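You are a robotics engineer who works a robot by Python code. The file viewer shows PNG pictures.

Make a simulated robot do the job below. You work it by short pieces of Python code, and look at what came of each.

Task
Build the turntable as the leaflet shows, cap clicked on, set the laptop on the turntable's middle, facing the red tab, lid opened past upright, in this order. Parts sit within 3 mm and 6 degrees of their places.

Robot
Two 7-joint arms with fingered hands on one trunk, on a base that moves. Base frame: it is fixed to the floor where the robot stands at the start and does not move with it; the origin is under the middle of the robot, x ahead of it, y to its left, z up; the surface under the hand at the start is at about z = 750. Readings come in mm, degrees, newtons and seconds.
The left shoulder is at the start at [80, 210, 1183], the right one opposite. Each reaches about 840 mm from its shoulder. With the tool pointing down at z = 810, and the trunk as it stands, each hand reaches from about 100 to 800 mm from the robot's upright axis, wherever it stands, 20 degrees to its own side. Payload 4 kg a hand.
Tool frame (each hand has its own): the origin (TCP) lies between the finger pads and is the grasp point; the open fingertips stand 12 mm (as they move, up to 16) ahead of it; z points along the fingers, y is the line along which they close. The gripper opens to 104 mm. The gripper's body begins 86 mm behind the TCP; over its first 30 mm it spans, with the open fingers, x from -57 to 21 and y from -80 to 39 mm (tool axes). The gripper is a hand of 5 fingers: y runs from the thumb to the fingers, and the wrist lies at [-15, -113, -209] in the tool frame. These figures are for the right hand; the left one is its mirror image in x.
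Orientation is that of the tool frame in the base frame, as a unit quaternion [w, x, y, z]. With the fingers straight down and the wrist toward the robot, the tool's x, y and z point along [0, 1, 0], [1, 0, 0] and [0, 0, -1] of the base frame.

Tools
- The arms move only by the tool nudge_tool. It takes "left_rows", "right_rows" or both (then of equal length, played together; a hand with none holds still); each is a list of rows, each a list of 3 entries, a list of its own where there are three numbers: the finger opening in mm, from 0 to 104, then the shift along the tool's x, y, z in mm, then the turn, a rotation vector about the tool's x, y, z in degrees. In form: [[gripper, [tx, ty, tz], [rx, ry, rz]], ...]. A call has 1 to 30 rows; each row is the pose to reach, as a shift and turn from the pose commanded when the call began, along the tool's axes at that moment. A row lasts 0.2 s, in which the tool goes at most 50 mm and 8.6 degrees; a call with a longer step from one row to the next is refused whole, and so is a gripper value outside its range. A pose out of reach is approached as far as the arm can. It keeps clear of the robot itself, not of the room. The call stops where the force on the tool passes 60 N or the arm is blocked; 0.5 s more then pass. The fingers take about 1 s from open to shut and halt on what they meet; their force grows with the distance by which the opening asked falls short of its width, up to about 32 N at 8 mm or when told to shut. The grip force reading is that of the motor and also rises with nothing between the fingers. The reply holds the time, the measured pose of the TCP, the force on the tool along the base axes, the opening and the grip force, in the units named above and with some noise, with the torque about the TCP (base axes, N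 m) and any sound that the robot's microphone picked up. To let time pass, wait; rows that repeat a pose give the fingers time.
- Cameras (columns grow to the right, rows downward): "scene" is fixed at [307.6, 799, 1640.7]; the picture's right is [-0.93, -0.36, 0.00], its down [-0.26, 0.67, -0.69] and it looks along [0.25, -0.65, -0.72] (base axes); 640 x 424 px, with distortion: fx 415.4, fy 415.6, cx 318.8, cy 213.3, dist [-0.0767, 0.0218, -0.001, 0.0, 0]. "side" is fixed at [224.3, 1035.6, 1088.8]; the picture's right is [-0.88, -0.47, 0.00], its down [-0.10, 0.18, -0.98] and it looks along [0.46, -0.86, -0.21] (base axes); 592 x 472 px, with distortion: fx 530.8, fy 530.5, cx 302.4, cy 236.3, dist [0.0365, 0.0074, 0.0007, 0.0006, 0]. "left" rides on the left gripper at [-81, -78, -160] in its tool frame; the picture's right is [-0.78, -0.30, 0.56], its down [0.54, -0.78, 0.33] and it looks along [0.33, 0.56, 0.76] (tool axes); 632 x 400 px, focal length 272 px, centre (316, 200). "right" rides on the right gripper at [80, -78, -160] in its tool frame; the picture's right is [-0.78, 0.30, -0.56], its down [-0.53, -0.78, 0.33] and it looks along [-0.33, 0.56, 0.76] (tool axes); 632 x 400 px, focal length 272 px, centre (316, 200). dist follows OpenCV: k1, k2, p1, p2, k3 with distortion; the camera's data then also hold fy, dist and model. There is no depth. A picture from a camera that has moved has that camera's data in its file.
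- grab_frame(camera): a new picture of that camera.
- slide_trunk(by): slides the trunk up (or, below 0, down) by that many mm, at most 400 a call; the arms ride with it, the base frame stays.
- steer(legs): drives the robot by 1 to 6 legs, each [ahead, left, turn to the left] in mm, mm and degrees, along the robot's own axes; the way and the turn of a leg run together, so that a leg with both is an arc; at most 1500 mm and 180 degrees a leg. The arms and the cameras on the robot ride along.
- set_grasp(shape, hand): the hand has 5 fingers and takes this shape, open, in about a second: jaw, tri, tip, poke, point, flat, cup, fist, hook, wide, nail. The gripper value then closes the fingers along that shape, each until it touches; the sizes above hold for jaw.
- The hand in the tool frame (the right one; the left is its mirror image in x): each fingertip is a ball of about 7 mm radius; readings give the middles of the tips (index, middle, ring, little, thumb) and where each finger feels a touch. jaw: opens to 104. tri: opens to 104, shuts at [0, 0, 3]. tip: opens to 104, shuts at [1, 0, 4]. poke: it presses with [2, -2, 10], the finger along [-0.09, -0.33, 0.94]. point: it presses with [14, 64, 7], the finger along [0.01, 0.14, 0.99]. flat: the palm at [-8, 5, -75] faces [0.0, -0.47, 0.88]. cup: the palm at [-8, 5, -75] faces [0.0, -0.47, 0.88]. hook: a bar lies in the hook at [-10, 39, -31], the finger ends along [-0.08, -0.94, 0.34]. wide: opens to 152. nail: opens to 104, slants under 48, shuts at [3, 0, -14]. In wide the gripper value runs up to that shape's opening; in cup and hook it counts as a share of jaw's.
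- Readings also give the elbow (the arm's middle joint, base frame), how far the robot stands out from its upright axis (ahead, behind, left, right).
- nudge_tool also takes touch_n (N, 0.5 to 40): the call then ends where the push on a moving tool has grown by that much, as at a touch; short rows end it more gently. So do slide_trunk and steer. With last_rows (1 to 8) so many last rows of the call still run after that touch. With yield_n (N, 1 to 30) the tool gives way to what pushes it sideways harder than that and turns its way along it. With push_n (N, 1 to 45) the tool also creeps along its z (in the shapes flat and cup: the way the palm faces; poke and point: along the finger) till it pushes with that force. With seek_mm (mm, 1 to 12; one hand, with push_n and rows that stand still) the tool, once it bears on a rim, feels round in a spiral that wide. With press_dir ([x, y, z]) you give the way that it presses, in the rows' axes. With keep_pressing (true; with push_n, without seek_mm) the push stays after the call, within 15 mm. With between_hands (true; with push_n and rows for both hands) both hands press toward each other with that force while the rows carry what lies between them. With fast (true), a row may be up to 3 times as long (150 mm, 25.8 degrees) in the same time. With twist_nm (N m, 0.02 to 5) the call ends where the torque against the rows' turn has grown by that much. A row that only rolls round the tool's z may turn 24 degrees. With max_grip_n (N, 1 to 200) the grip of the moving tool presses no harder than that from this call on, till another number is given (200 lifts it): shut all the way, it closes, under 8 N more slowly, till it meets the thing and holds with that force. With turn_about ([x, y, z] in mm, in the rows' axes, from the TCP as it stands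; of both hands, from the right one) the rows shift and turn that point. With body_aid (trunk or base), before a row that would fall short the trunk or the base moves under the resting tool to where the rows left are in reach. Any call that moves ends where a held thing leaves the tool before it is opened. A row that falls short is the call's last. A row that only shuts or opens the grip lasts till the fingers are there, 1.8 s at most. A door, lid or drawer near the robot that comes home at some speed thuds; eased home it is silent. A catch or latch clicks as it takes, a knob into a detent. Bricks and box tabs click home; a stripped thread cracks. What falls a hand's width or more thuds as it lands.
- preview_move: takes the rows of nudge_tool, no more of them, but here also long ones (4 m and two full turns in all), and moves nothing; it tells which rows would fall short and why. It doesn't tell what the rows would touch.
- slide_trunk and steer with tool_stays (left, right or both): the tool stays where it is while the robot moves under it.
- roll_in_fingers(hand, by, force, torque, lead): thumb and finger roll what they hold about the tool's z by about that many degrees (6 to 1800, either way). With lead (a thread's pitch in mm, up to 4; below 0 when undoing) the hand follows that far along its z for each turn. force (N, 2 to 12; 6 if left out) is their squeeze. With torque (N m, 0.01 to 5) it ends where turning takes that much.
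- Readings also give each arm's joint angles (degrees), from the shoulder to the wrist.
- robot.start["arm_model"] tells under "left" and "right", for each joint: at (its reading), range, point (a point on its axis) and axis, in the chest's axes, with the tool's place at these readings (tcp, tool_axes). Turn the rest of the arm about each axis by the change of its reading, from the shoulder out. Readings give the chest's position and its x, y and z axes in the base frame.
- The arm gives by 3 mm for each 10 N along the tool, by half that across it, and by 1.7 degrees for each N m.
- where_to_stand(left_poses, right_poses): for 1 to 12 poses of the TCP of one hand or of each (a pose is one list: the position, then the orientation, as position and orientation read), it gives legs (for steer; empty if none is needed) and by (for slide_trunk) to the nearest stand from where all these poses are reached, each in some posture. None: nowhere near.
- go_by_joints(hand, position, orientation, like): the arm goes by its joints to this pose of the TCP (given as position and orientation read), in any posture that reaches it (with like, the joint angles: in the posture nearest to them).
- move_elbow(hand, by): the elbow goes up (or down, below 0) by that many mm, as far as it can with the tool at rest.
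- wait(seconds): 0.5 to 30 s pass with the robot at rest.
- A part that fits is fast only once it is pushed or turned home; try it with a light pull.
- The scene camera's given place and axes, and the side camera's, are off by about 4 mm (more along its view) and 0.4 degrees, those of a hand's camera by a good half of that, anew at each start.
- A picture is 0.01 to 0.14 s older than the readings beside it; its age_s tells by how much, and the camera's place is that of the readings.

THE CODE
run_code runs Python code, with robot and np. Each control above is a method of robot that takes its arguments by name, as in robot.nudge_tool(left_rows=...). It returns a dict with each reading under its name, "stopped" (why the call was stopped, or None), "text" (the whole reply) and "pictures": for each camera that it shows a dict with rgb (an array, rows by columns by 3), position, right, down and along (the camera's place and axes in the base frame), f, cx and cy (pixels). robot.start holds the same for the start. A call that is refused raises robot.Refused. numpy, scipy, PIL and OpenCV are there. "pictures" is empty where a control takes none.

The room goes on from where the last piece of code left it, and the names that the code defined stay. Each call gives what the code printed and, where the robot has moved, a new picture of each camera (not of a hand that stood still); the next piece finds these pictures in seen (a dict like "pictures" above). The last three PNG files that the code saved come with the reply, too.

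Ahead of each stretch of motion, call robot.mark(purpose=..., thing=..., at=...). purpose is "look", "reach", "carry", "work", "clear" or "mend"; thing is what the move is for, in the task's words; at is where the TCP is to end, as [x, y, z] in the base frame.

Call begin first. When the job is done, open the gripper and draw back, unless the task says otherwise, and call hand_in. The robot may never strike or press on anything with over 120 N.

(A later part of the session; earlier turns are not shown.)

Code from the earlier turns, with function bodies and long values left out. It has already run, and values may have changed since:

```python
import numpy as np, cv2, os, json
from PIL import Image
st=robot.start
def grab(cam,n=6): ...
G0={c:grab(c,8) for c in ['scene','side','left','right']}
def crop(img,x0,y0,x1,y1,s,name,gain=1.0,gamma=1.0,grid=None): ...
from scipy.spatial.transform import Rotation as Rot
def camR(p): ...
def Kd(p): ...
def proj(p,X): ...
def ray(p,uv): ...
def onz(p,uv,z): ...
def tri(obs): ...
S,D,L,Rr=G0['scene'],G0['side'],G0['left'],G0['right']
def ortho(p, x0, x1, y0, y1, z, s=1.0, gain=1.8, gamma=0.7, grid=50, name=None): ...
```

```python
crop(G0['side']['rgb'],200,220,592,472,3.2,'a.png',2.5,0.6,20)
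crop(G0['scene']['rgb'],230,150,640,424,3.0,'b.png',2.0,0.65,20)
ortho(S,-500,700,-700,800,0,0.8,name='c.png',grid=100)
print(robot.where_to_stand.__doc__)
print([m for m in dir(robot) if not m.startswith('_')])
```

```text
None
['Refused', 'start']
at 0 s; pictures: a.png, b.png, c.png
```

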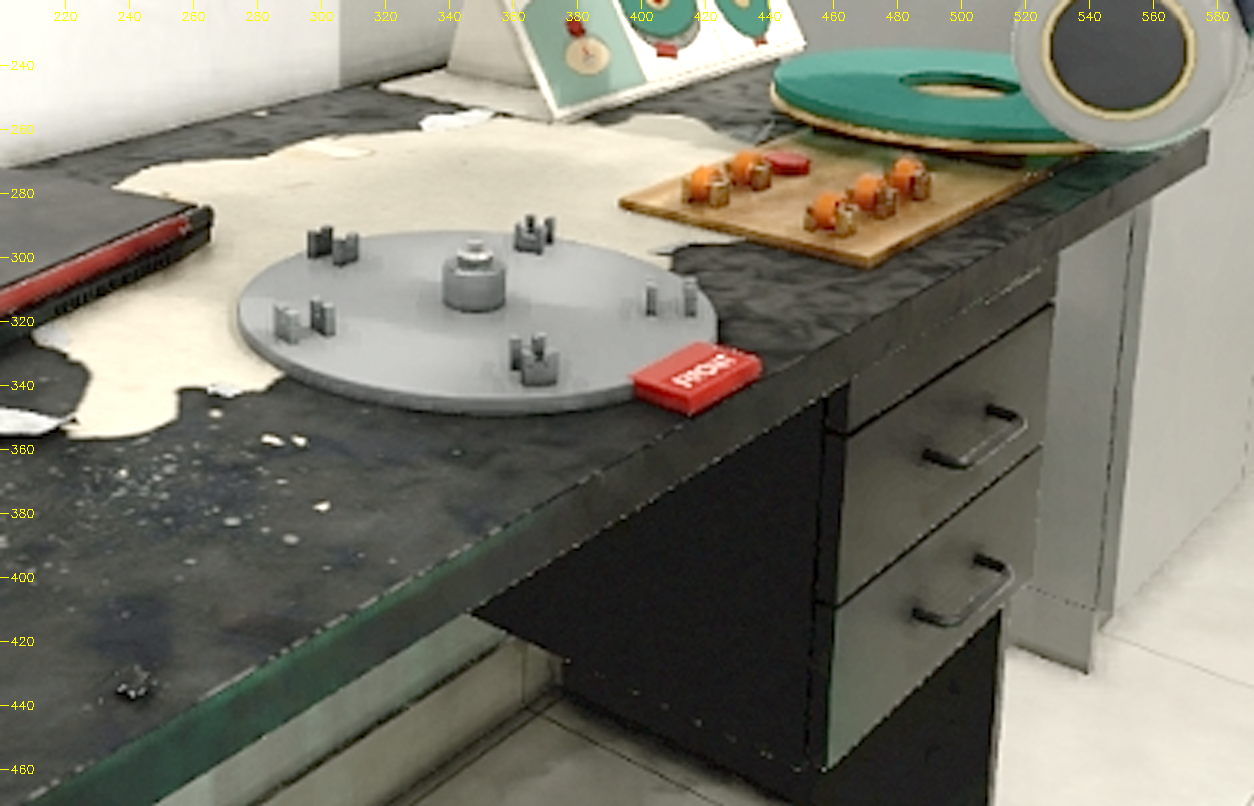

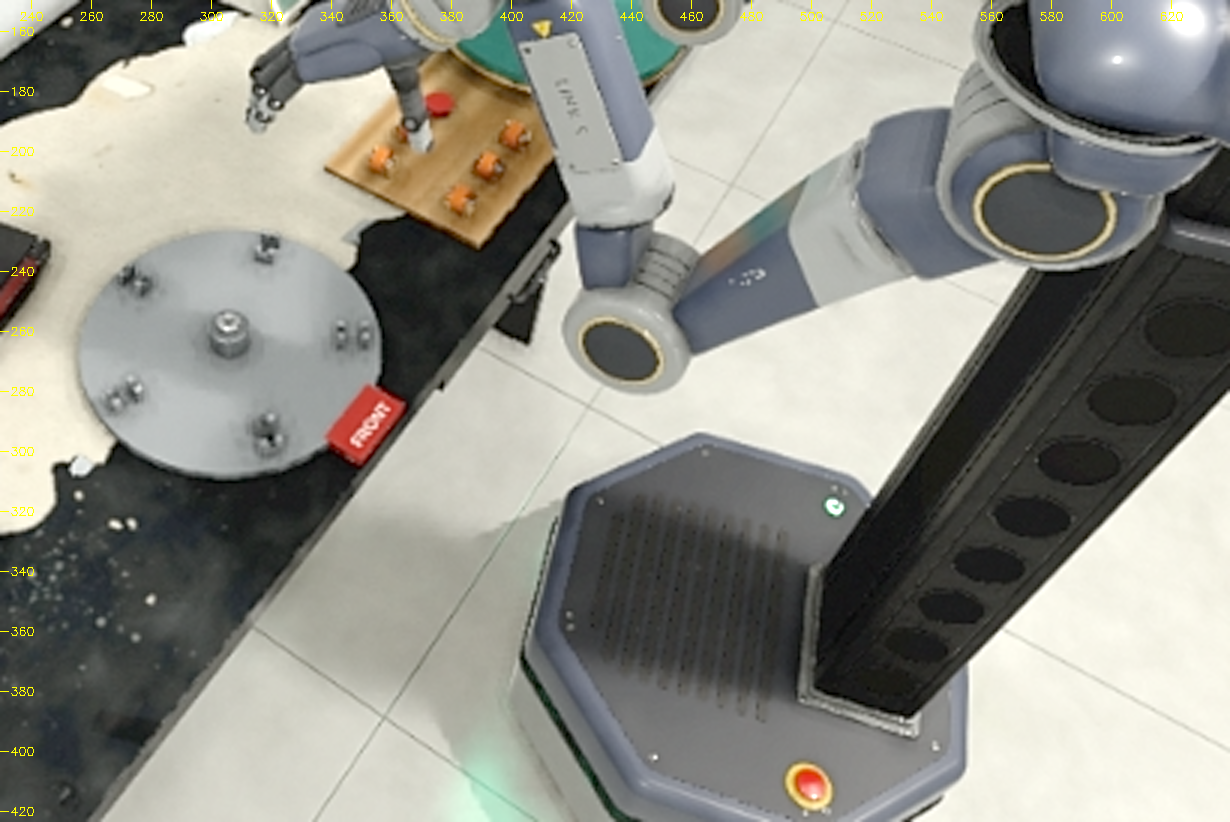

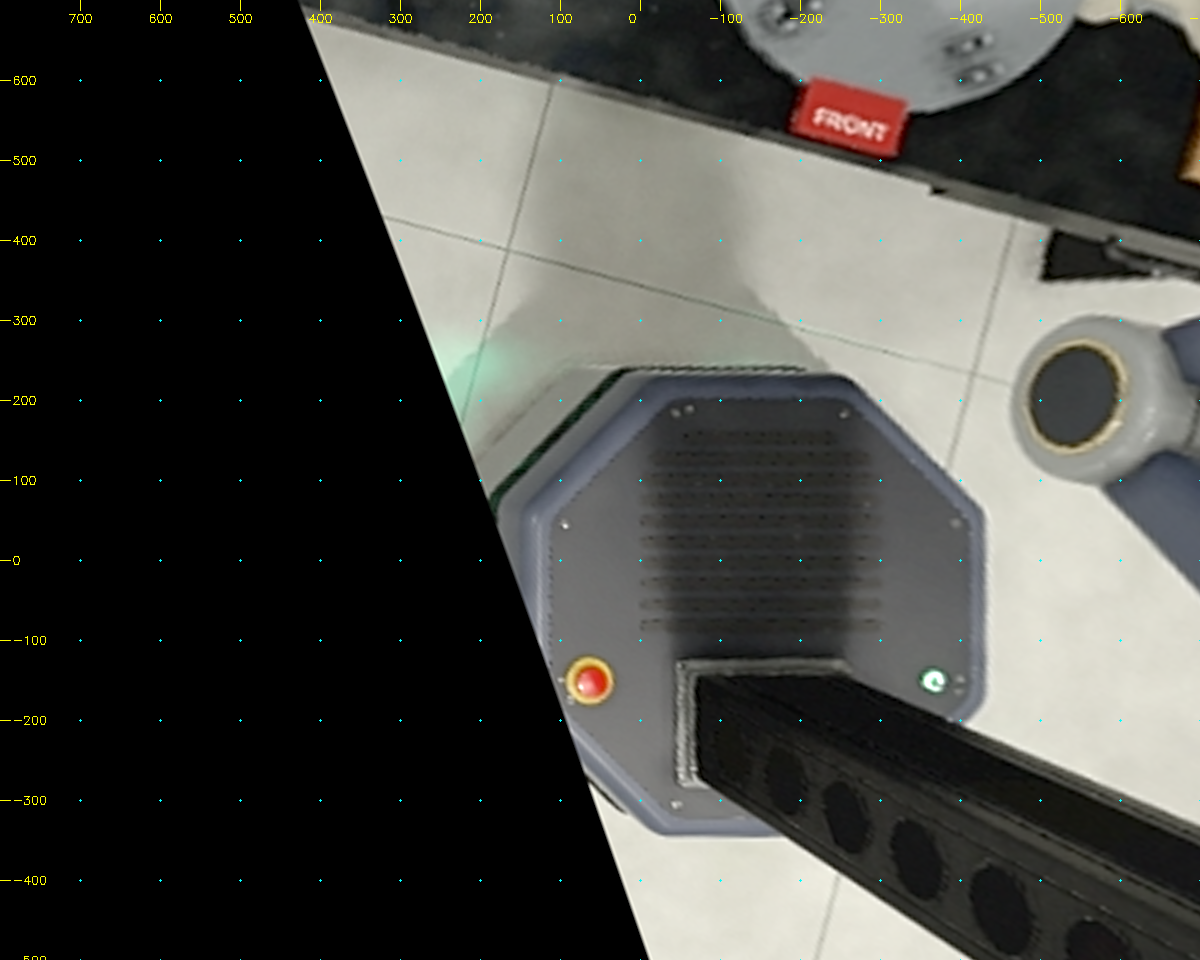

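```python
AM=st['arm_model']
def q2R(q): return Rot.from_quat([q[1],q[2],q[3],q[0]]).as_matrix()
def R2q(R):
    q=Rot.from_matrix(R).as_quat(); return [float(q[3]),float(q[0]),float(q[1]),float(q[2])]
def Rz(a): return Rot.from_euler('z',a,degrees=True).as_matrix()
def Rx(a): return Rot.from_euler('x',a,degrees=True).as_matrix()
def Ry(a): return Rot.from_euler('y',a,degrees=True).as_matrix()
R0=np.array([[0,1,0],[1,0,0],[0,0,-1.]]).T
def Rdown(yaw): return Rz(yaw)@R0     # tool y along base direction yaw
def _rod(a,t):
    K=np.array([[0,-a[2],a[1]],[a[2],0,-a[0]],[-a[1],a[0],0]]); return np.eye(3)+np.sin(t)*K+(1-np.cos(t))*K@K
MD={h:dict(at=np.array(AM[h]['at']),pt=np.array(AM[h]['point']),ax=np.array([np.array(a)/np.linalg.norm(a) for a in AM[h]['axis']]),rng=np.array(AM[h]['range']),tcp=np.array(AM[h]['tcp']),Rt=np.array(AM[h]['tool_axes']).T) for h in ['left','right']}
def fk(h,q,jac=False):
    m=MD[h];R=np.eye(3);t=np.zeros(3);pts=[];axs=[]
    for i in range(7):
        pts.append(R@m['pt'][i]+t);axs.append(R@m['ax'][i])
        Ri=_rod(m['ax'][i],np.radians(q[i]-m['at'][i])); ti=m['pt'][i]-Ri@m['pt'][i]
        t=R@ti+t;R=R@Ri
    p=R@m['tcp']+t; Rt=R@m['Rt']
    if jac:
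        J=np.array([np.r_[np.cross(a,p-c),a*200] for a,c in zip(axs,pts)]).T
        return p,Rt,np.array(pts),J
    return p,Rt,np.array(pts)
def ik(h,p,R,q0,iters=150,center=0.3):
    m=MD[h];q=np.array(q0,float);mid=m['rng'].mean(1);half=(m['rng'][:,1]-m['rng'][:,0])/2
    for it in range(iters):
        pp,RR,pts,J=fk(h,q,True)
        e=np.r_[p-pp,200*Rot.from_matrix(R@RR.T).as_rotvec()]
        Ji=J.T@np.linalg.inv(J@J.T+25*np.eye(6))
        g=-((q-mid)/half)**5*center
        dq=Ji@e+((np.eye(7)-Ji@J)@g if it<iters-10 else 0)
        n=np.abs(dq).max(); 
        if n>0.2: dq*=0.2/n
        q=np.clip(q+np.degrees(dq),m['rng'][:,0],m['rng'][:,1])
    pp,RR,pts=fk(h,q)
    e=np.linalg.norm(np.r_[p-pp,200*Rot.from_matrix(R@RR.T).as_rotvec()])
    marg=np.minimum(q-m['rng'][:,0],m['rng'][:,1]-q)
    return q,e,marg,pts
def ikw(h,p,R,stand,q0=None,**k):
    x,y,hd,z=stand; Rb=Rz(hd); o=np.array([x,y,z])
    q,e,marg,pts=ik(h,Rb.T@(np.array(p,float)-o),Rb.T@R,MD[h]['at'] if q0 is None else q0,**k)
    return q,e,marg,pts@Rb.T+o
C=np.array([578,191.])
forks=[(C+np.array([np.cos(np.radians(a)),np.sin(np.radians(a))])*107,a) for a in [-14,58,130,202,274]]
rol=[(531,-58),(517,-112),(435,-33),(420,-88),(406,-142)]
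for h,stand,ypick,yaws in [('left',(170,0,-14,1182),-104,[-104,-32,40,-68,4]),('left',(130,-80,-14,1182),-104,[-104,-32,40,-68,4]),('right',(170,150,-14,1182),76,[76,-32,40,112,4]),('right',(150,200,-14,1182),76,[76,-32,40,112,4])]:
    print(h,stand)
    for r in rol:
        q,e,mg,pts=ikw(h,[*r,790],Rdown(ypick),stand,iters=80); print('  pick',r,q.round(),round(e,1),mg.min().round(),pts[3].round())
    for (f,a),y in zip(forks,yaws):
        q,e,mg,pts=ikw(h,[*f,790],Rdown(y),stand,iters=80); print('  put',f.round(),y,q.round(),round(e,1),mg.min().round(),pts[3].round())
```

```text
left (170, 0, -14, 1182)
  pick (531, -58) [ 20.  12. -38.  99.  42. -94. -64.] 0.0 21.0 [341. 203. 886.]
  pick (517, -112) [ 10.  16. -39.  96.  41. -87. -55.] 0.0 28.0 [362. 193. 889.]
  pick (435, -33) [-28.  -9.  10. 117.  36. -93. -64.] 0.0 22.0 [244. 228. 889.]
  pick (420, -88) [-21.  -4.  -9. 113.  31. -88. -55.] 0.0 27.0 [263. 213. 885.]
  pick (406, -142) [-19.   2. -23. 107.  28. -83. -45.] 0.0 32.0 [295. 195. 882.]
  put [682. 165.] -104 [ 62.  55. -79.  68.  91. -85. -89.] 0.0 30.0 [ 443.  380. 1007.]
  put [635. 282.] -32 [ 42.   9.   7. 100.  32. -92. -61.] 0.0 23.0 [320. 195. 883.]
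  put [509. 273.] 40 [ 22. -32.   3. 130. -18. -66.  33.] 0.0 17.0 [123. 161. 937.]
  put [479. 151.] -68 [-32. -35.  48. 123.  58. -79. -62.] 0.0 24.0 [158. 307. 944.]
  put [585.  84.] 4 [ -2. -12. -10. 119. -20. -74.  29.] 0.0 28.0 [217. 212. 893.]
left (130, -80, -14, 1182)
  pick (531, -58) [ 53.  21. -62.  96.  56. -95. -70.] 0.0 20.0 [323. 182. 900.]
  pick (517, -112) [ 35.  17. -50.  96.  49. -93. -66.] 0.0 22.0 [323. 147. 892.]
  pick (435, -33) [ -31.   -8.   33.  115.   43. -105.  -79.] 0.0 10.0 [206. 140. 888.]
  pick (420, -88) [-24.  -7.  14. 115.  38. -98. -71.] 0.0 17.0 [209. 136. 887.]
  pick (406, -142) [-18.  -4.  -4. 112.  34. -92. -62.] 0.0 23.0 [223. 127. 884.]
  put [682. 165.] -104 [  59.   61.  -74.   49.   94.  -91. -104.] 0.0 24.0 [ 426.  301. 1030.]
  put [635. 282.] -32 [ 58.  23.  -5.  83.  37. -92. -66.] 0.0 23.0 [326. 176. 899.]
  put [509. 273.] 40 [ 24. -15.  20. 120.  -3. -70.  13.] 0.0 27.0 [161.  81. 898.]
  put [479. 151.] -68 [  15.   -2.   37.  110.   41. -114.  -91.] 0.0 1.0 [231.  93. 883.]
  put [585.  84.] 4 [  6.  -8.   4. 116.  -5. -71.   8.] 0.0 31.0 [193. 112. 888.]
right (170, 150, -14, 1182)
  pick (531, -58) [ 50.  26. -63.  93.  59. -92. -69.] 0.0 23.0 [ 232. -191.  909.]
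  pick (517, -112) [ 64.  36. -77.  91.  71. -88. -72.] 0.0 27.0 [ 210. -247.  938.]
  pick (435, -33) [ -17.   -4.   20.  112.   40. -106.  -81.] 0.0 9.0 [156. -68. 884.]
  pick (420, -88) [  -3.   -2.   20.  110.   40. -115.  -91.] 0.0 0.0 [169. -60. 883.]
  pick (406, -142) [  43.    3.  -15.  107.   40. -115. -101.] 39.5 0.0 [188. -72. 882.]
  put [682. 165.] 76 [-17.  46. -26.  51.  49. -72. -57.] 0.0 43.0 [397. -71. 961.]
  put [635. 282.] -32 [-63.  52.  -2.  38. -35. -85.  84.] 0.0 30.0 [341.  97. 981.]
  put [509. 273.] 40 [-40.  19. -27.  90.  -0. -71.  15.] 0.0 44.0 [273. -44. 894.]
  put [479. 151.] 112 [ 15.  39. -76.  87.  72. -80. -64.] 0.0 35.0 [ 349. -179.  948.]
  put [585.  84.] 4 [-30.  10. -10.  99. -12. -75.  23.] 0.0 40.0 [227. -67. 884.]
right (150, 200, -14, 1182)
  pick (531, -58) [ 56.  41. -74.  84.  74. -84. -71.] 0.0 31.0 [ 223. -210.  953.]
  pick (517, -112) [ 63.  47. -80.  81.  83. -83. -78.] 0.0 32.0 [ 205. -240.  977.]
  pick (435, -33) [  29.    4.  -17.  105.   41. -112.  -87.] 0.0 3.0 [172. -28. 882.]
  pick (420, -88) [  65.   10.  -46.  102.   47. -115.  -92.] 0.0 0.0 [167. -61. 884.]
  pick (406, -142) [ 92.  43. -91.  97.  80. -91. -85.] 0.0 15.0 [  98. -213.  963.]
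  put [682. 165.] 76 [-11.  48. -27.  48.  52. -74. -63.] 0.0 41.0 [384. -41. 969.]
  put [635. 282.] -32 [-60.  46.   3.  48. -38. -84.  76.] 0.0 31.0 [314. 124. 960.]
  put [509. 273.] 40 [-35.  15. -22.  94.   3. -71.   4.] 0.0 44.0 [233.  -8. 888.]
  put [479. 151.] 112 [ 23.  45. -82.  86.  80. -79. -70.] 0.0 36.0 [ 330. -166.  970.]
  put [585.  84.] 4 [-24.  10.  -7.  99.  -7. -73.  13.] 0.0 42.0 [208. -19. 884.]
at 0 s; pictures: none, as the robot has not moved
```

```python
np.set_printoptions(precision=2,suppress=True,linewidth=170)
for i in range(4):
    r=robot.grab_frame(camera='left'); p=r['pictures']['left']
    print(r.get('time'),r.get('left_position'),r.get('left_orientation'),p['position'],p['along'].tolist(),p['age_s'])
print(r['text']); print(r.keys())
```

```text
None None None [ 424.1   51.7 1156.3] [0.5537, 0.3345, -0.7625] 0.041
None None None [ 424.1   51.7 1156.3] [0.5537, 0.3345, -0.7625] 0.041
None None None [ 424.1   51.7 1156.3] [0.5537, 0.3345, -0.7625] 0.041
None None None [ 424.1   51.7 1156.3] [0.5537, 0.3345, -0.7625] 0.041
taken
dict_keys(['stopped', 'text', 'taken', 'pictures'])
at 0 s; pictures: none, as the robot has not moved
```

```python
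def gray_ortho(p,cx,cy,z,half,s):
    n=int(2*half*s); t=(np.arange(n)+0.5)/s-half
    X,Y=np.meshgrid(cx+t,cy+t,indexing='xy')
    Pw=np.stack([X,Y,np.full_like(X,z)],-1).reshape(-1,3)
    uv=projf(p,Pw)
    H,W=p['rgb'].shape[:2]
    if uv.min()<1 or uv[:,0].max()>W-2 or uv[:,1].max()>H-2: return None
    g=p['rgb'].mean(2).astype(np.float32)
    return cv2.remap(g,uv[:,0].reshape(n,n).astype(np.float32),uv[:,1].reshape(n,n).astype(np.float32),cv2.INTER_CUBIC)
def projf(p,X):
    X=np.atleast_2d(np.array(X,float))
    Xc=(X-np.array(p['position']))@camR(p).T
    K,d=Kd(p)
    a=Xc[:,0]/Xc[:,2];b=Xc[:,1]/Xc[:,2];r2=a*a+b*b
    k=1+d[0]*r2+d[1]*r2*r2+d[4]*r2**3
    a2=a*k+2*d[2]*a*b+d[3]*(r2+2*a*a); b2=b*k+d[2]*(r2+2*b*b)+2*d[3]*a*b
    return np.c_[K[0,0]*a2+K[0,2],K[1,1]*b2+K[1,2]]
proj=projf
def match(pa,pb,cx,cy,z,half=22,s=1.5,search=14):
    A=gray_ortho(pa,cx,cy,z,half,s);B=gray_ortho(pb,cx,cy,z,half+search,s)
    if A is None or B is None: return None
    A=cv2.GaussianBlur(A,(0,0),1.5*s);B=cv2.GaussianBlur(B,(0,0),1.0*s)
    M=cv2.matchTemplate(B,A,cv2.TM_CCOEFF_NORMED); _,mx,_,(i,j)=cv2.minMaxLoc(M)
    if i in(0,M.shape[1]-1) or j in (0,M.shape[0]-1): return None
    di=0.5*(M[j,i-1]-M[j,i+1])/(M[j,i-1]-2*M[j,i]+M[j,i+1]); dj=0.5*(M[j-1,i]-M[j+1,i])/(M[j-1,i]-2*M[j,i]+M[j+1,i])
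    return np.array([(i+di)/s-search,(j+dj)/s-search]),mx
feat=[(905,20),(855,-45),(850,-120),(795,-95),(835,-95),(780,-180),(760,-240),(860,75),(995,82),(928,-168),(505,60),(515,25),(905,100),(545,433),(590,385),(645,345),(690,420),(750,435),(660,400),(675,-265),(650,-310),(560,-290),(795,-205)]
cams={'S':S,'D':D,'L':L,'R':Rr}
for f in feat:
    out=[]
    for k in 'DLR':
        m=match(S,cams[k],f[0],f[1],745)
        out.append(None if m is None else (k,m[0].round(1),round(m[1],2)))
    print(f,out)
```

```text
(905, 20) [None, ('L', array([-0.8,  6.5], dtype=float32), 1.0), ('R', array([8.3, 9. ], dtype=float32), 1.0)]
(855, -45) [None, ('L', array([-1.1,  5.9], dtype=float32), 1.0), ('R', array([7.2, 8.9], dtype=float32), 1.0)]
(850, -120) [None, ('L', array([-0.8,  6.3], dtype=float32), 1.0), ('R', array([7. , 8.4], dtype=float32), 1.0)]
(795, -95) [None, ('L', array([-1. ,  6.9], dtype=float32), 0.98), ('R', array([6.5, 9.7], dtype=float32), 0.98)]
(835, -95) [None, ('L', array([-0.9,  6.2], dtype=float32), 0.99), ('R', array([6.7, 8.9], dtype=float32), 0.99)]
(780, -180) [None, ('L', array([-0.1,  7.4], dtype=float32), 0.99), ('R', array([ 7.7, 11.1], dtype=float32), 1.0)]
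(760, -240) [None, None, None]
(860, 75) [None, ('L', array([-1.7,  5.6], dtype=float32), 0.99), ('R', array([6.9, 8.5], dtype=float32), 0.98)]
(995, 82) [('D', array([-6.5,  7.9], dtype=float32), 0.61), ('L', array([-2.8,  5.8], dtype=float32), 0.95), None]
(928, -168) [None, None, ('R', array([ 5.9, 10. ], dtype=float32), 0.96)]
(505, 60) [('D', array([-2. ,  7.2], dtype=float32), 0.88), ('L', array([-0.2, 10.5], dtype=float32), 0.93), None]
(515, 25) [None, ('L', array([-0.8,  7. ], dtype=float32), 0.99), None]
(905, 100) [None, ('L', array([-1.1,  4.7], dtype=float32), 1.0), None]
(545, 433) [('D', array([-0.5,  8.1], dtype=float32), 0.94), ('L', array([-0.6,  3.6], dtype=float32), 0.93), None]
(590, 385) [('D', array([-0.9,  8.8], dtype=float32), 0.97), None, None]
(645, 345) [('D', array([-1.2,  7.3], dtype=float32), 0.96), ('L', array([ 12.4, -12.6], dtype=float32), 0.74), None]
(690, 420) [None, None, None]
(750, 435) [('D', array([3.4, 0.9], dtype=float32), 0.81), ('L', array([  4.4, -11.2], dtype=float32), 0.77), None]
(660, 400) [('D', array([-1. ,  8.1], dtype=float32), 1.0), None, None]
(675, -265) [('D', array([ 1.1, -8.2], dtype=float32), 0.48), None, None]
(650, -310) [None, None, None]
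(560, -290) [None, None, None]
(795, -205) [('D', array([-2.6,  9.1], dtype=float32), 0.98), None, ('R', array([ 7.3, 12.6], dtype=float32), 0.99)]
at 0 s; pictures: none, as the robot has not moved
```

```python
print('leaflet TL',tri([(S,(285,74.5)),(D,(330.5,154.5)),(Rr,(408,62))]))
print('leaflet TR',tri([(S,(356.5,30.5)),(D,(413.5,149.5))]))
print('leaflet BL',tri([(S,(323.5,158)),(D,(373,256.5)),(Rr,(272,187))]))
e=onz(L,[(200,374.5),(450,369.5)],745); print('table edge',e, np.degrees(np.arctan2(*(e[1]-e[0])[[1,0]])))
n=np.array([np.cos(np.radians(-13.5)),np.sin(np.radians(-13.5)),0]); d0=n@e[0]; print(d0)
def onplane(p,uv,n,d):
    v=ray(p,uv);o=np.array(p['position']); return o+v*((d-n@o)/(v@n))[:,None]
print('cabinet',onplane(D,[(462,338),(458,459),(512,408),(511,470)],n,d0+15))
print('panel foot',onz(S,[(405,264),(395,259)],0))
# robot base top height: centre of octagon must be at (0,0)
for z in (200,250,300): print(z,onz(S,[(463,294),(419,314),(404,368),(444,414),(551,406),(513,307)],z).round())
```

```text
leaflet TL (array([ 838.23, -283.28, 1011.35]), [array([-0.6,  1.3]), array([ 0., -2.]), array([-0. ,  2.5])])
leaflet TR (array([ 738.2 , -721.09, 1002.83]), [array([0., 0.]), array([-0.,  0.])])
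leaflet BL (array([ 695.93, -246.98,  750.36]), [array([-1.1,  0.6]), array([-0.3, -1.5]), array([-0.6,  2.6])])
table edge [[525.29 615.05 745.  ]
 [398.24 146.24 745.  ]] -105.1629407991744
367.1942369807275
cabinet [[ 403.95   45.37  685.56]
 [ 400.49   30.99  420.6 ]
 [ 331.82 -255.06  408.  ]
 [ 325.38 -281.88  225.47]]
panel foot [[ 352.83 -503.59    0.  ]
 [ 406.61 -516.35    0.  ]]
200 [[  88. -279.  200.]
 [ 240. -123.  200.]
 [ 244.  113.  200.]
 [  80.  224.  200.]
 [-264.   74.  200.]
 [-112. -287.  200.]]
250 [[  96. -241.  250.]
 [ 242.  -91.  250.]
 [ 246.  137.  250.]
 [  88.  244.  250.]
 [-244.   99.  250.]
 [ -98. -249.  250.]]
300 [[ 104. -204.  300.]
 [ 244.  -59.  300.]
 [ 248.  161.  300.]
 [  96.  264.  300.]
 [-224.  124.  300.]
 [ -83. -211.  300.]]
at 0 s; pictures: none, as the robot has not moved
```

```python
LOG=[]
def show(r,keys=('position','orientation','wrist_force','wrist_torque','gripper_width','grasp_force','fingertips','joint angles','elbow'),hands=('left','right')):
    print('t',r.get('time'),'stopped',r.get('stopped'),'base',r.get('robot x, y, heading'),'chest',r.get('chest position'))
    for h in hands:
        print(' ',h,{k:r.get(h+'_'+k) for k in keys})
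    ex=[l for l in r['text'].split('\n') if not l.startswith(('left_','right_','time','trunk','robot x','stands','chest'))]
    if ex: print(' ',ex)
    for l in r['text'].split('\n'):
        if 'touch' in l and l.startswith(('left_','right_')): print(' ',l)
robot.mark(purpose='reach',thing='rollers on the tray',at=[690,8,997])
r=robot.steer(legs=[[170,20,-14]]); LOG.append(r); show(r)
G1={c:grab(c,8) for c in ['scene','side','left','right']}
```

```text
t 2.2 stopped None base [167.5, -1.9, -14.0] chest [171.5, -2.5, 1182.8]
  left {'position': [689.2, 7.1, 997.4], 'orientation': [-0.001, 0.788, 0.615, -0.001], 'wrist_force': [0.4, 0.4, 0.8], 'wrist_torque': [-0.01, -0.03, -0.03], 'gripper_width': 103.9, 'grasp_force': 0.1, 'fingertips': [[-5.8, 58.1, 2.8], [11.8, 59.0, 4.1], [27.9, 59.8, 0.2], [43.0, 56.8, -18.3], [0.1, -59.4, 1.5]], 'joint angles': [-7.3, 40.1, -4.7, 109.4, -4.5, -112.9, 8.8], 'elbow': [464.0, 119.2, 937.7]}
  right {'position': [600.4, -351.1, 1011.0], 'orientation': [-0.001, 0.788, 0.616, -0.001], 'wrist_force': [0.2, -0.6, 0.7], 'wrist_torque': [0.0, -0.01, 0.01], 'gripper_width': 103.7, 'grasp_force': 0.1, 'fingertips': [[5.6, 58.4, 3.0], [-10.6, 58.7, 3.8], [-27.6, 59.0, 0.1], [-42.9, 57.1, -19.6], [0.1, -59.6, 2.1]], 'joint angles': [1.7, 42.6, 6.8, 109.7, 0.4, -115.4, -7.9], 'elbow': [376.4, -273.8, 946.3]}
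at 2 s; pictures: scene, right, left, side
```

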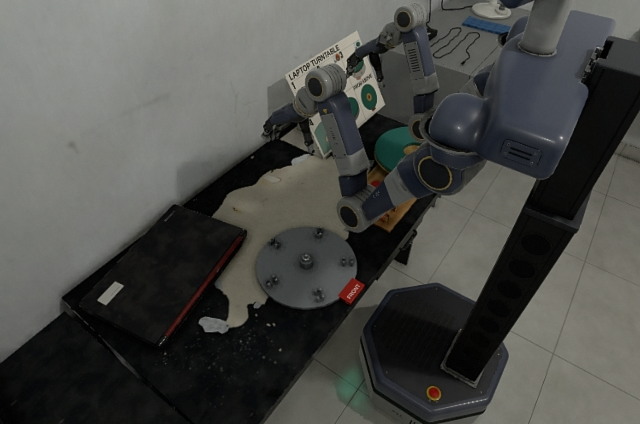

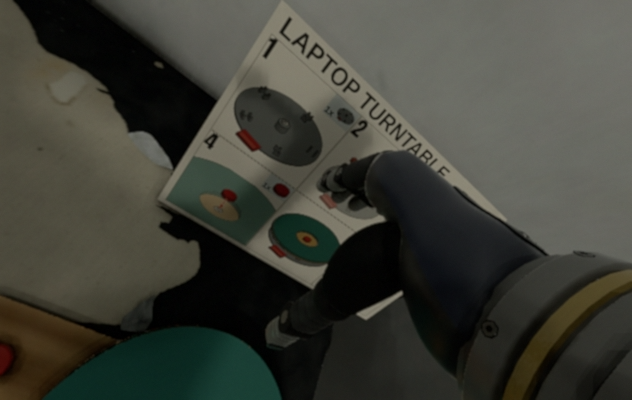

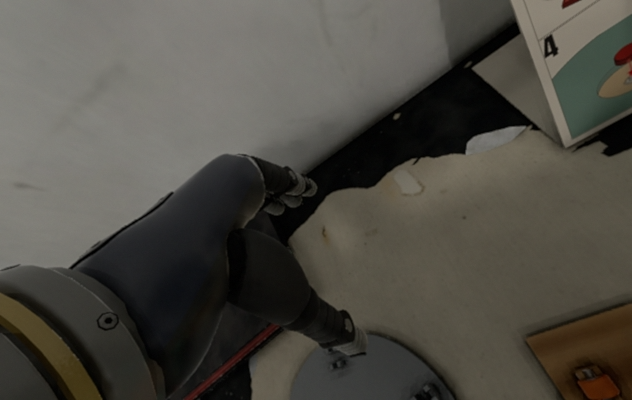

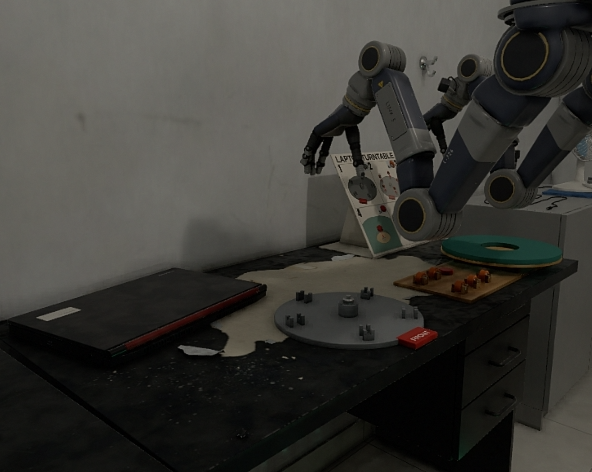

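```python
crop(G1['right']['rgb'],150,0,470,330,3.3,'a.png',2.0,0.8)
crop(G1['side']['rgb'],385,225,585,315,6.5,'b.png',2.0,0.8,10)
rl={'A':[(S,(356.7,202.5)),(D,(419.5,276.5)),(L,(558,194.5)),(Rr,(96,205.5))],
    'B':[(D,(432.5,272)),(Rr,(131,237))],
    'C':[(S,(382.7,216)),(D,(458.5,285)),(L,(603,275))],
    'D':[(S,(392,204.5)),(D,(471.5,279.5)),(Rr,(52.5,297))],
    'E':[(S,(400.7,194.3)),(D,(483,274)),(Rr,(95,330.5))]}
for k,o in rl.items(): print(k,tri(o))
```

```text
A (array([520.55, -62.19, 767.93]), [array([-1.1,  1. ]), array([-0.2, -1.8]), array([-1.4, -1.3]), array([-1. ,  4.7])])
B (array([ 508.35, -112.39,  764.07]), [array([-1.6, -0.5]), array([-1.3,  2.6])])
C (array([431.85, -41.02, 764.91]), [array([-0.3,  0.8]), array([ 0.7, -0.6]), array([ 0.4, -1.4])])
D (array([419.38, -91.38, 767.65]), [array([-1. ,  1.2]), array([-1.1, -1.8]), array([-0.8,  5.3])])
E (array([ 405.04, -144.21,  767.73]), [array([-0.9,  1.2]), array([-1. , -1.4]), array([-0.5,  4.9])])
at 2 s; pictures: a.png, b.png
```

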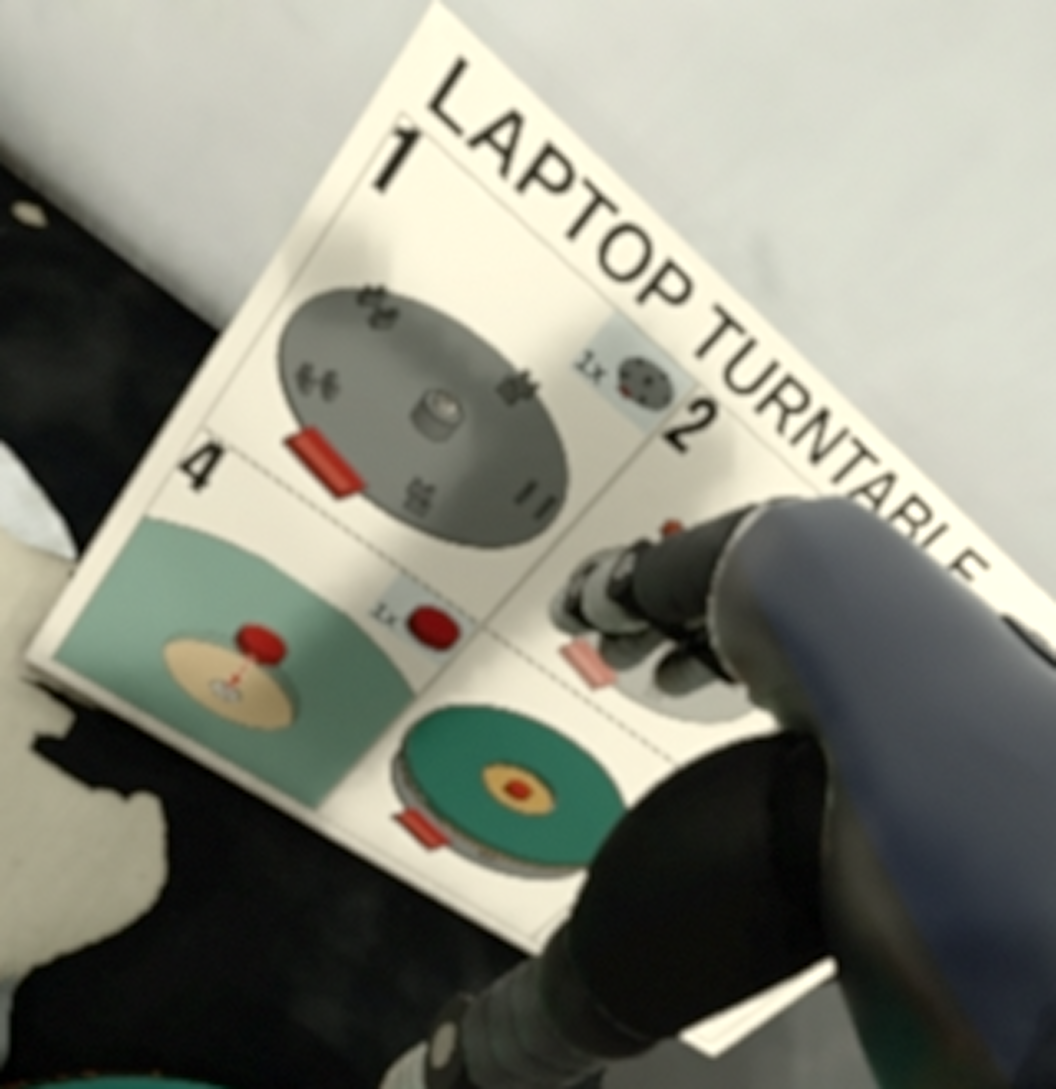

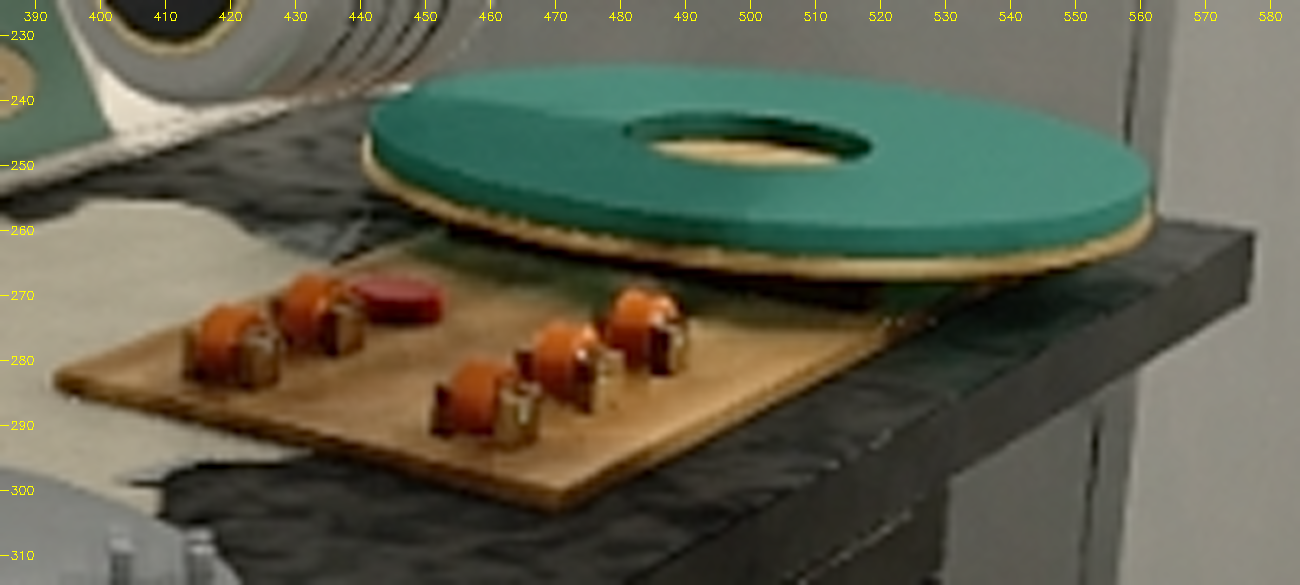

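```python
from scipy.spatial.transform import Slerp
from scipy.interpolate import CubicSpline, PchipInterpolator
STATE={'r':r}
CMD={}
def pose(r,h): return np.array(r[h+'_position'],float),q2R(r[h+'_orientation'])
def upd(r):
    STATE['r']=r; LOG.append(r); return r
def cur(h): return pose(STATE['r'],h)
def path(p0,R0_,wps,step=40,dang=7.5,n=None,ease=True):
    """wps: list of (p,R). smooth path through waypoints; returns list of (p,R)"""
    Ps=[np.array(p0,float)]+[np.array(w[0],float) for w in wps]; Rs=[R0_]+[w[1] for w in wps]
    d=[max(np.linalg.norm(Ps[i+1]-Ps[i])/step,np.degrees(Rot.from_matrix(Rs[i+1]@Rs[i].T).magnitude())/dang,1e-3) for i in range(len(wps))]
    T=np.r_[0,np.cumsum(d)]
    f=PchipInterpolator(T,np.array(Ps)) ; sl=Slerp(T,Rot.from_matrix(np.array(Rs)))
    N=n or max(1,int(np.ceil(T[-1]*(1.15 if ease else 1.0))))
    while True:
        u=np.arange(1,N+1)/N
        if ease and N>3: u=0.6*u+0.4*(3*u**2-2*u**3)
        t=np.clip(u*T[-1],0,T[-1]); out=[(f(x),sl(x).as_matrix()) for x in t]
        pr=[(Ps[0],Rs[0])]+out
        ok=all(np.linalg.norm(a[0]-b[0])<=49 and np.degrees(Rot.from_matrix(a[1]@b[1].T).magnitude())<=8.45 for a,b in zip(pr,pr[1:]))
        if ok or n: return out
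        N+=1
def torows(p0,R0_,poses,grip):
    g=np.broadcast_to(np.array(grip,float),(len(poses),))
    return [[float(round(gi,1)),[float(x) for x in np.round(R0_.T@(p-p0),2)],[float(x) for x in np.round(Rot.from_matrix(R0_.T@R).as_rotvec(degrees=True),3)]] for (p,R),gi in zip(poses,g)]
def base_pose(h):
    return CMD[h] if h in CMD else cur(h)
GRIP={'left':104,'right':104}
def plan(h,wps,grip=None,gwin=(0,1),hold=0,start=None,**k):
    p0,R0_=start or base_pose(h)
    ps=path(p0,R0_,wps,**k); ps=ps+[ps[-1]]*hold
    g0=GRIP[h]; g1=g0 if grip is None else grip
    u=np.clip((np.arange(1,len(ps)+1)/len(ps)-gwin[0])/(gwin[1]-gwin[0]),0,1)
    gs=g0+(g1-g0)*u
    return torows(p0,R0_,ps,gs),ps,g1
def go(h,wps,grip=None,gwin=(0,1),hold=0,preview=False,opts={},quiet=False,**k):
    rows,ps,g1=plan(h,wps,grip,gwin,hold,**k)
    if preview:
        print(len(rows),robot.preview_move(**{h+'_rows':rows})['text']); return
    r=upd(robot.nudge_tool(**{h+'_rows':rows},**opts)); GRIP[h]=g1
    if r['stopped'] or any(o in opts for o in('push_n','yield_n')): CMD.pop(h,None)
    else: CMD[h]=ps[-1]
    if not quiet:
        show(r,hands=(h,)); p,R=pose(r,h)
        print('  rows',len(rows),'err',(p-ps[-1][0]).round(1),Rot.from_matrix(R@ps[-1][1].T).as_rotvec(degrees=True).round(2))
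    return r
robot.mark(purpose='reach',thing='first roller',at=[521,-62,830])
r=upd(robot.set_grasp(shape='tip',hand='left')); show(r,hands=('left',))
go('left',[([521,-62,830],Rdown(-104.5))],grip=48,preview=True)
```

```text
t 3.1 stopped None base [167.5, -1.8, -14.0] chest [171.6, -2.5, 1182.8]
  left {'position': [689.3, 7.1, 997.2], 'orientation': [-0.001, 0.788, 0.615, -0.001], 'wrist_force': [-0.8, 0.9, 0.4], 'wrist_torque': [-0.04, -0.02, -0.01], 'gripper_width': 103.2, 'grasp_force': 0.1, 'fingertips': [[0.0, 56.7, 3.8], [8.2, -3.0, -42.0], [25.4, -7.6, -50.1], [36.0, -7.1, -55.7], [0.1, -59.4, 1.5]], 'joint angles': [-7.3, 40.0, -4.7, 109.4, -4.5, -112.9, 8.8], 'elbow': [464.0, 119.2, 937.7]}
14 every row is in reach
left fingertips at the last pose, as now bent (base frame): [[505.0, -118.0, 827.0], [530.0, -61.0, 872.0], [546.0, -60.0, 880.0], [558.0, -62.0, 886.0], [535.0, -5.0, 828.0]]
at 3 s; pictures: scene, side
```

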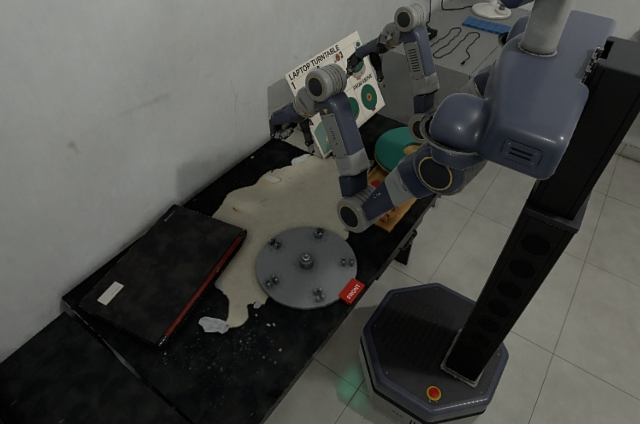

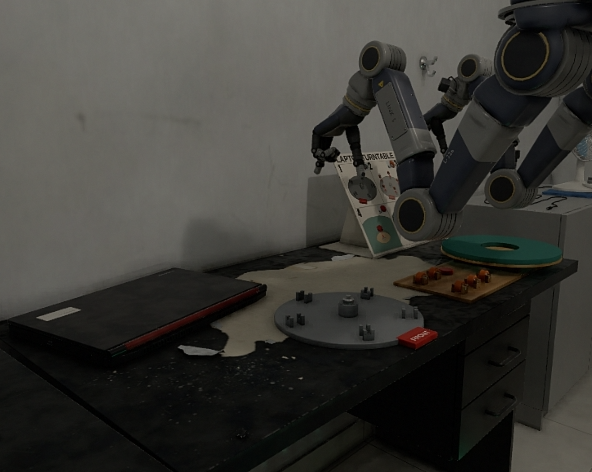

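```python
VIEWS=[]   # (hand, picture, reading)
VIEWS+= [('left',G0['left'],st),('right',G0['right'],st),('left',G1['left'],LOG[0]),('right',G1['right'],LOG[0])]
def look(h,n=8):
    p=grab(h,n); VIEWS.append((h,p,STATE['r'])); return p
r=go('left',[([521,-62,825],Rdown(-104.5))],grip=46)
V2=look('left'); S2=grab('scene',8); D2=grab('side',8)
crop(V2['rgb'],150,100,450,400,3.5,'a.png',1.8,0.8,20)
```

```text
t 6.9 stopped None base [167.5, -1.9, -14.0] chest [171.1, -2.5, 1182.8]
  left {'position': [520.1, -60.6, 825.3], 'orientation': [0.0, 0.992, -0.126, 0.001], 'wrist_force': [-0.3, -0.3, 0.1], 'wrist_torque': [0.0, 0.0, -0.03], 'gripper_width': 45.9, 'grasp_force': 0.0, 'fingertips': [[-0.4, 30.8, 3.5], [8.1, -4.0, -47.5], [25.9, -6.5, -54.8], [37.1, -8.5, -62.5], [0.1, -31.1, 3.2]], 'joint angles': [-4.6, 11.2, -10.4, 105.4, 38.5, -102.2, -62.3], 'elbow': [336.5, 175.0, 886.1]}
  ["left joints allow a turn about the tool's z of: [170.0, -130.0]"]
  rows 14 err [-0.9  1.4  0.3] [-0.01 -0.11  0.02]
at 7 s; pictures: scene, left, side, a.png
```

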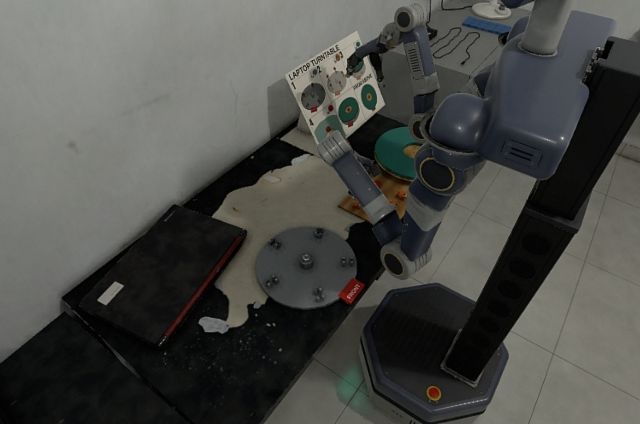

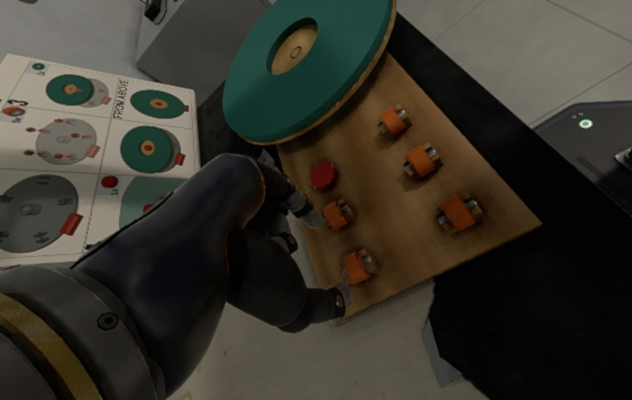

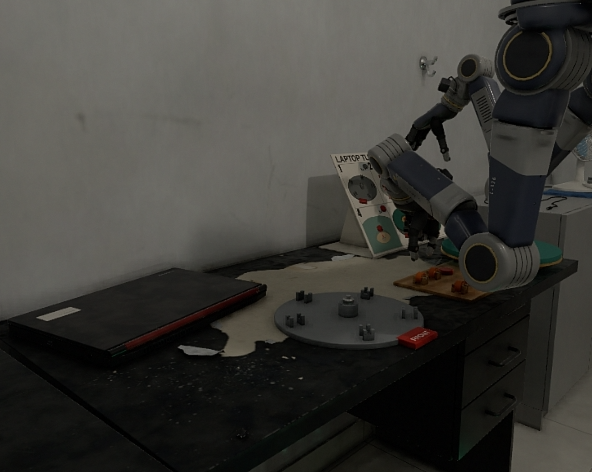

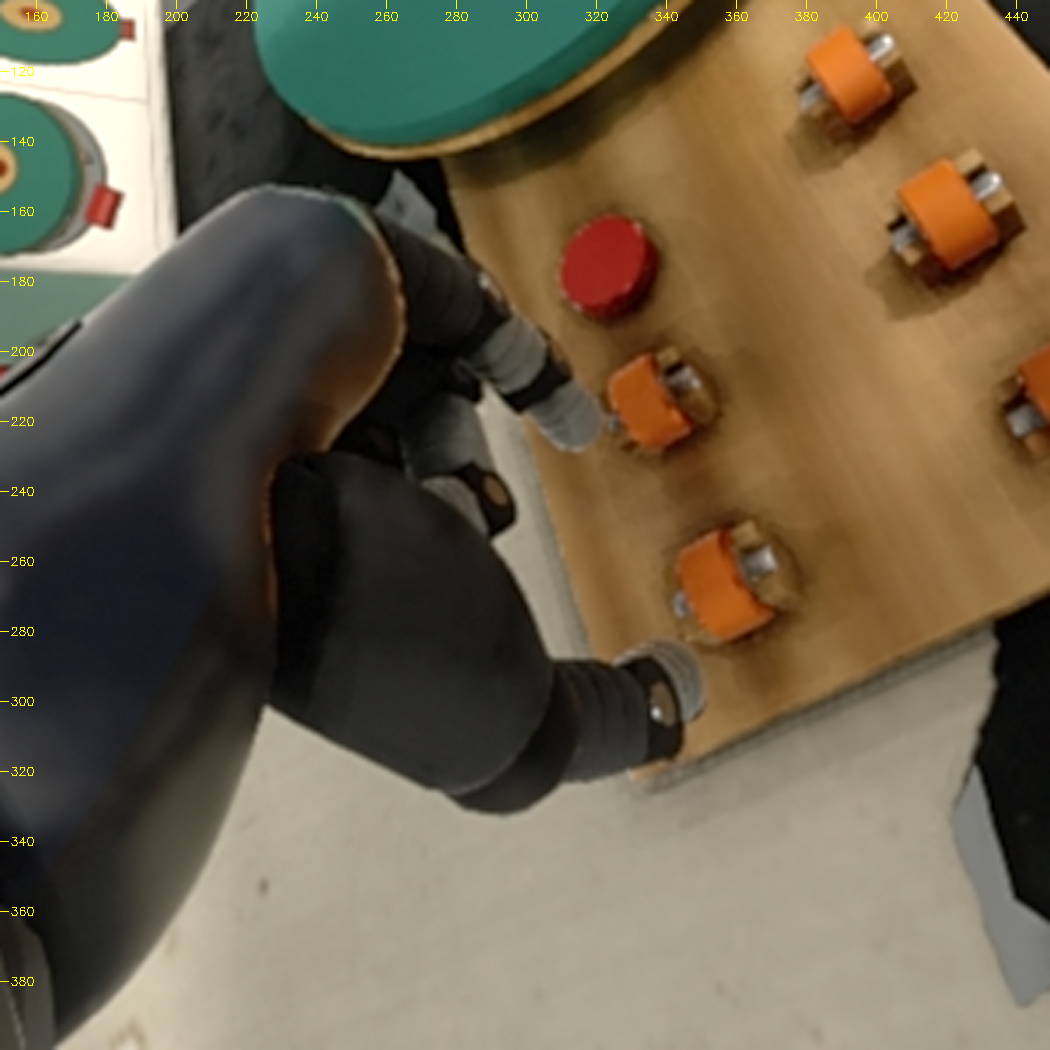

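```python
# ---- bundle adjustment infrastructure
CAL={'scene':np.zeros(6),'side':np.zeros(6),'left':np.zeros(6),'right':np.zeros(6)}
ALL=[]   # dict(cam,p,noise)
def addview(cam,p,name):
    ALL.append(dict(cam=cam,p=p,name=name,noise=np.zeros(6))); return len(ALL)-1
def corr(p,c,nz=None):
    R=camR(p); q=dict(p)
    pos=np.array(p['position'])+R.T@c[:3]; Rn=Rot.from_rotvec(c[3:],degrees=True).as_matrix().T@R
    if nz is not None:
        Rn_=Rot.from_rotvec(nz[3:],degrees=True).as_matrix()
        piv=np.array(p['position'])+R.T@np.array([0,40,190.])
        pos=piv+Rn_@(pos-piv)+nz[:3]; Rn=Rn@Rn_.T
    q['position']=pos; q['right'],q['down'],q['along']=Rn
    return q
def cv_(i):
    if isinstance(i,str): i=[v['name'] for v in ALL].index(i)
    v=ALL[i]; return corr(v['p'],CAL[v['cam']],v['noise'] if v['cam'] in('left','right') else None)
for cam,p,nm in [('scene',S,'S0'),('scene',S2,'S2'),('side',D,'D0'),('side',G1['side'],'D1'),('left',L,'L0'),('left',G1['left'],'L1'),('left',V2,'L2'),('right',Rr,'R0'),('right',G1['right'],'R1')]: addview(cam,p,nm)
def patch(p,X,e1,e2,half,s):
    n=int(2*half*s); t=(np.arange(n)+0.5)/s-half
    A,B=np.meshgrid(t,t,indexing='xy')
    Pw=X+A.reshape(-1,1)*e1+B.reshape(-1,1)*e2
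    if ((Pw-p['position'])@np.array(p['along'])).min()<30: return None
    uv=projf(p,Pw); H,W=p['rgb'].shape[:2]
    if uv.min()<0 or uv[:,0].max()>W-1 or uv[:,1].max()>H-1: return None
    if 'g' not in p: p['g']=p['rgb'].mean(2).astype(np.float32)
    return cv2.remap(p['g'],uv[:,0].reshape(n,n).astype(np.float32),uv[:,1].reshape(n,n).astype(np.float32),cv2.INTER_CUBIC)
def foot(p,X,e1,e2):
    u=projf(p,[X,X+e1,X+e2]); J=np.array([u[1]-u[0],u[2]-u[0]]).T; return np.linalg.inv(J)   # mm per px
def blur_as(A,F,s,sig=0.75):
    Cv=(F@F.T)*(sig*s)**2+0.1*np.eye(2); k=int(3*np.sqrt(np.linalg.eigvalsh(Cv).max()))+1
    g=np.mgrid[-k:k+1,-k:k+1][::-1].reshape(2,-1); w=np.exp(-0.5*np.sum(g*(np.linalg.inv(Cv)@g),0)).reshape(2*k+1,2*k+1)
    return cv2.filter2D(A,-1,(w/w.sum()).astype(np.float32),borderType=cv2.BORDER_REPLICATE)
def pmatch(pa,pb,X,e1,e2,half=18,search=12,s=1.5):
    A=patch(pa,X,e1,e2,half,s);B=patch(pb,X,e1,e2,half+search,s)
    if A is None or B is None: return None
    A=blur_as(A,foot(pb,X,e1,e2),s);B=blur_as(B,foot(pa,X,e1,e2),s)
    M=cv2.matchTemplate(B,A,cv2.TM_CCOEFF_NORMED); _,mx,_,(i,j)=cv2.minMaxLoc(M)
    if i in(0,M.shape[1]-1) or j in (0,M.shape[0]-1): return None
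    g=np.array([M[j,i+1]-M[j,i-1],M[j+1,i]-M[j-1,i]])/2
    H=np.array([[M[j,i+1]-2*M[j,i]+M[j,i-1],(M[j+1,i+1]-M[j+1,i-1]-M[j-1,i+1]+M[j-1,i-1])/4],[0,M[j+1,i]-2*M[j,i]+M[j-1,i]]]);H[1,0]=H[0,1]
    ev=np.linalg.eigvalsh(-H)
    if ev[0]<=0 or ev[0]/ev[1]<0.08: return None
    d=-np.linalg.solve(H,g)
    if np.abs(d).max()>1.5: return None
    d=(np.array([i,j])+d)/s-search
    return X+d[0]*e1+d[1]*e2,mx
TL=np.array([838.2,-283.3,1011.3]);TR=np.array([738.2,-721.1,1002.8]);BL=np.array([695.9,-247,750.4])
l1=(TR-TL)/np.linalg.norm(TR-TL); l2=BL-TL; l2-=l1*(l1@l2); l2/=np.linalg.norm(l2)
ex,ey,ez=np.eye(3)
ZT=744.0
FEAT=[]
for f in [(905,20),(858,-42),(850,-120),(795,-95),(838,-95),(780,-180),(795,-205),(760,-240),(860,75),(995,82),(928,-168),(515,28),(485,-12),(545,433),(590,385),(645,345),(675,-265),(655,-310),(570,-285),(542,-275),(690,420),(750,435),(660,400),(625,-320),(720,-103)]:
    FEAT.append(dict(X=np.array([*f,ZT]),e1=ex,e2=ey,kind='table',half=18))
# leaflet features
pr=cv_('R1'); Hh=int(np.linalg.norm(BL-TL)); 
A,B=np.meshgrid(np.arange(450)+.5,np.arange(Hh)+.5); Pw=TL+A.reshape(-1,1)*l1+B.reshape(-1,1)*l2
for nm in ['L2','R1']:
    pr=cv_(nm); uv=projf(pr,Pw); im=cv2.remap(pr['rgb'].astype(np.float32),uv[:,0].reshape(A.shape).astype(np.float32),uv[:,1].reshape(A.shape).astype(np.float32),cv2.INTER_CUBIC)
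    Image.fromarray(np.clip(cv2.resize(im,None,fx=2.5,fy=2.5,interpolation=cv2.INTER_CUBIC)*1.7,0,255).astype(np.uint8)).save(nm+'.png')
```

```text
at 7 s; pictures: L2.png, R1.png
```

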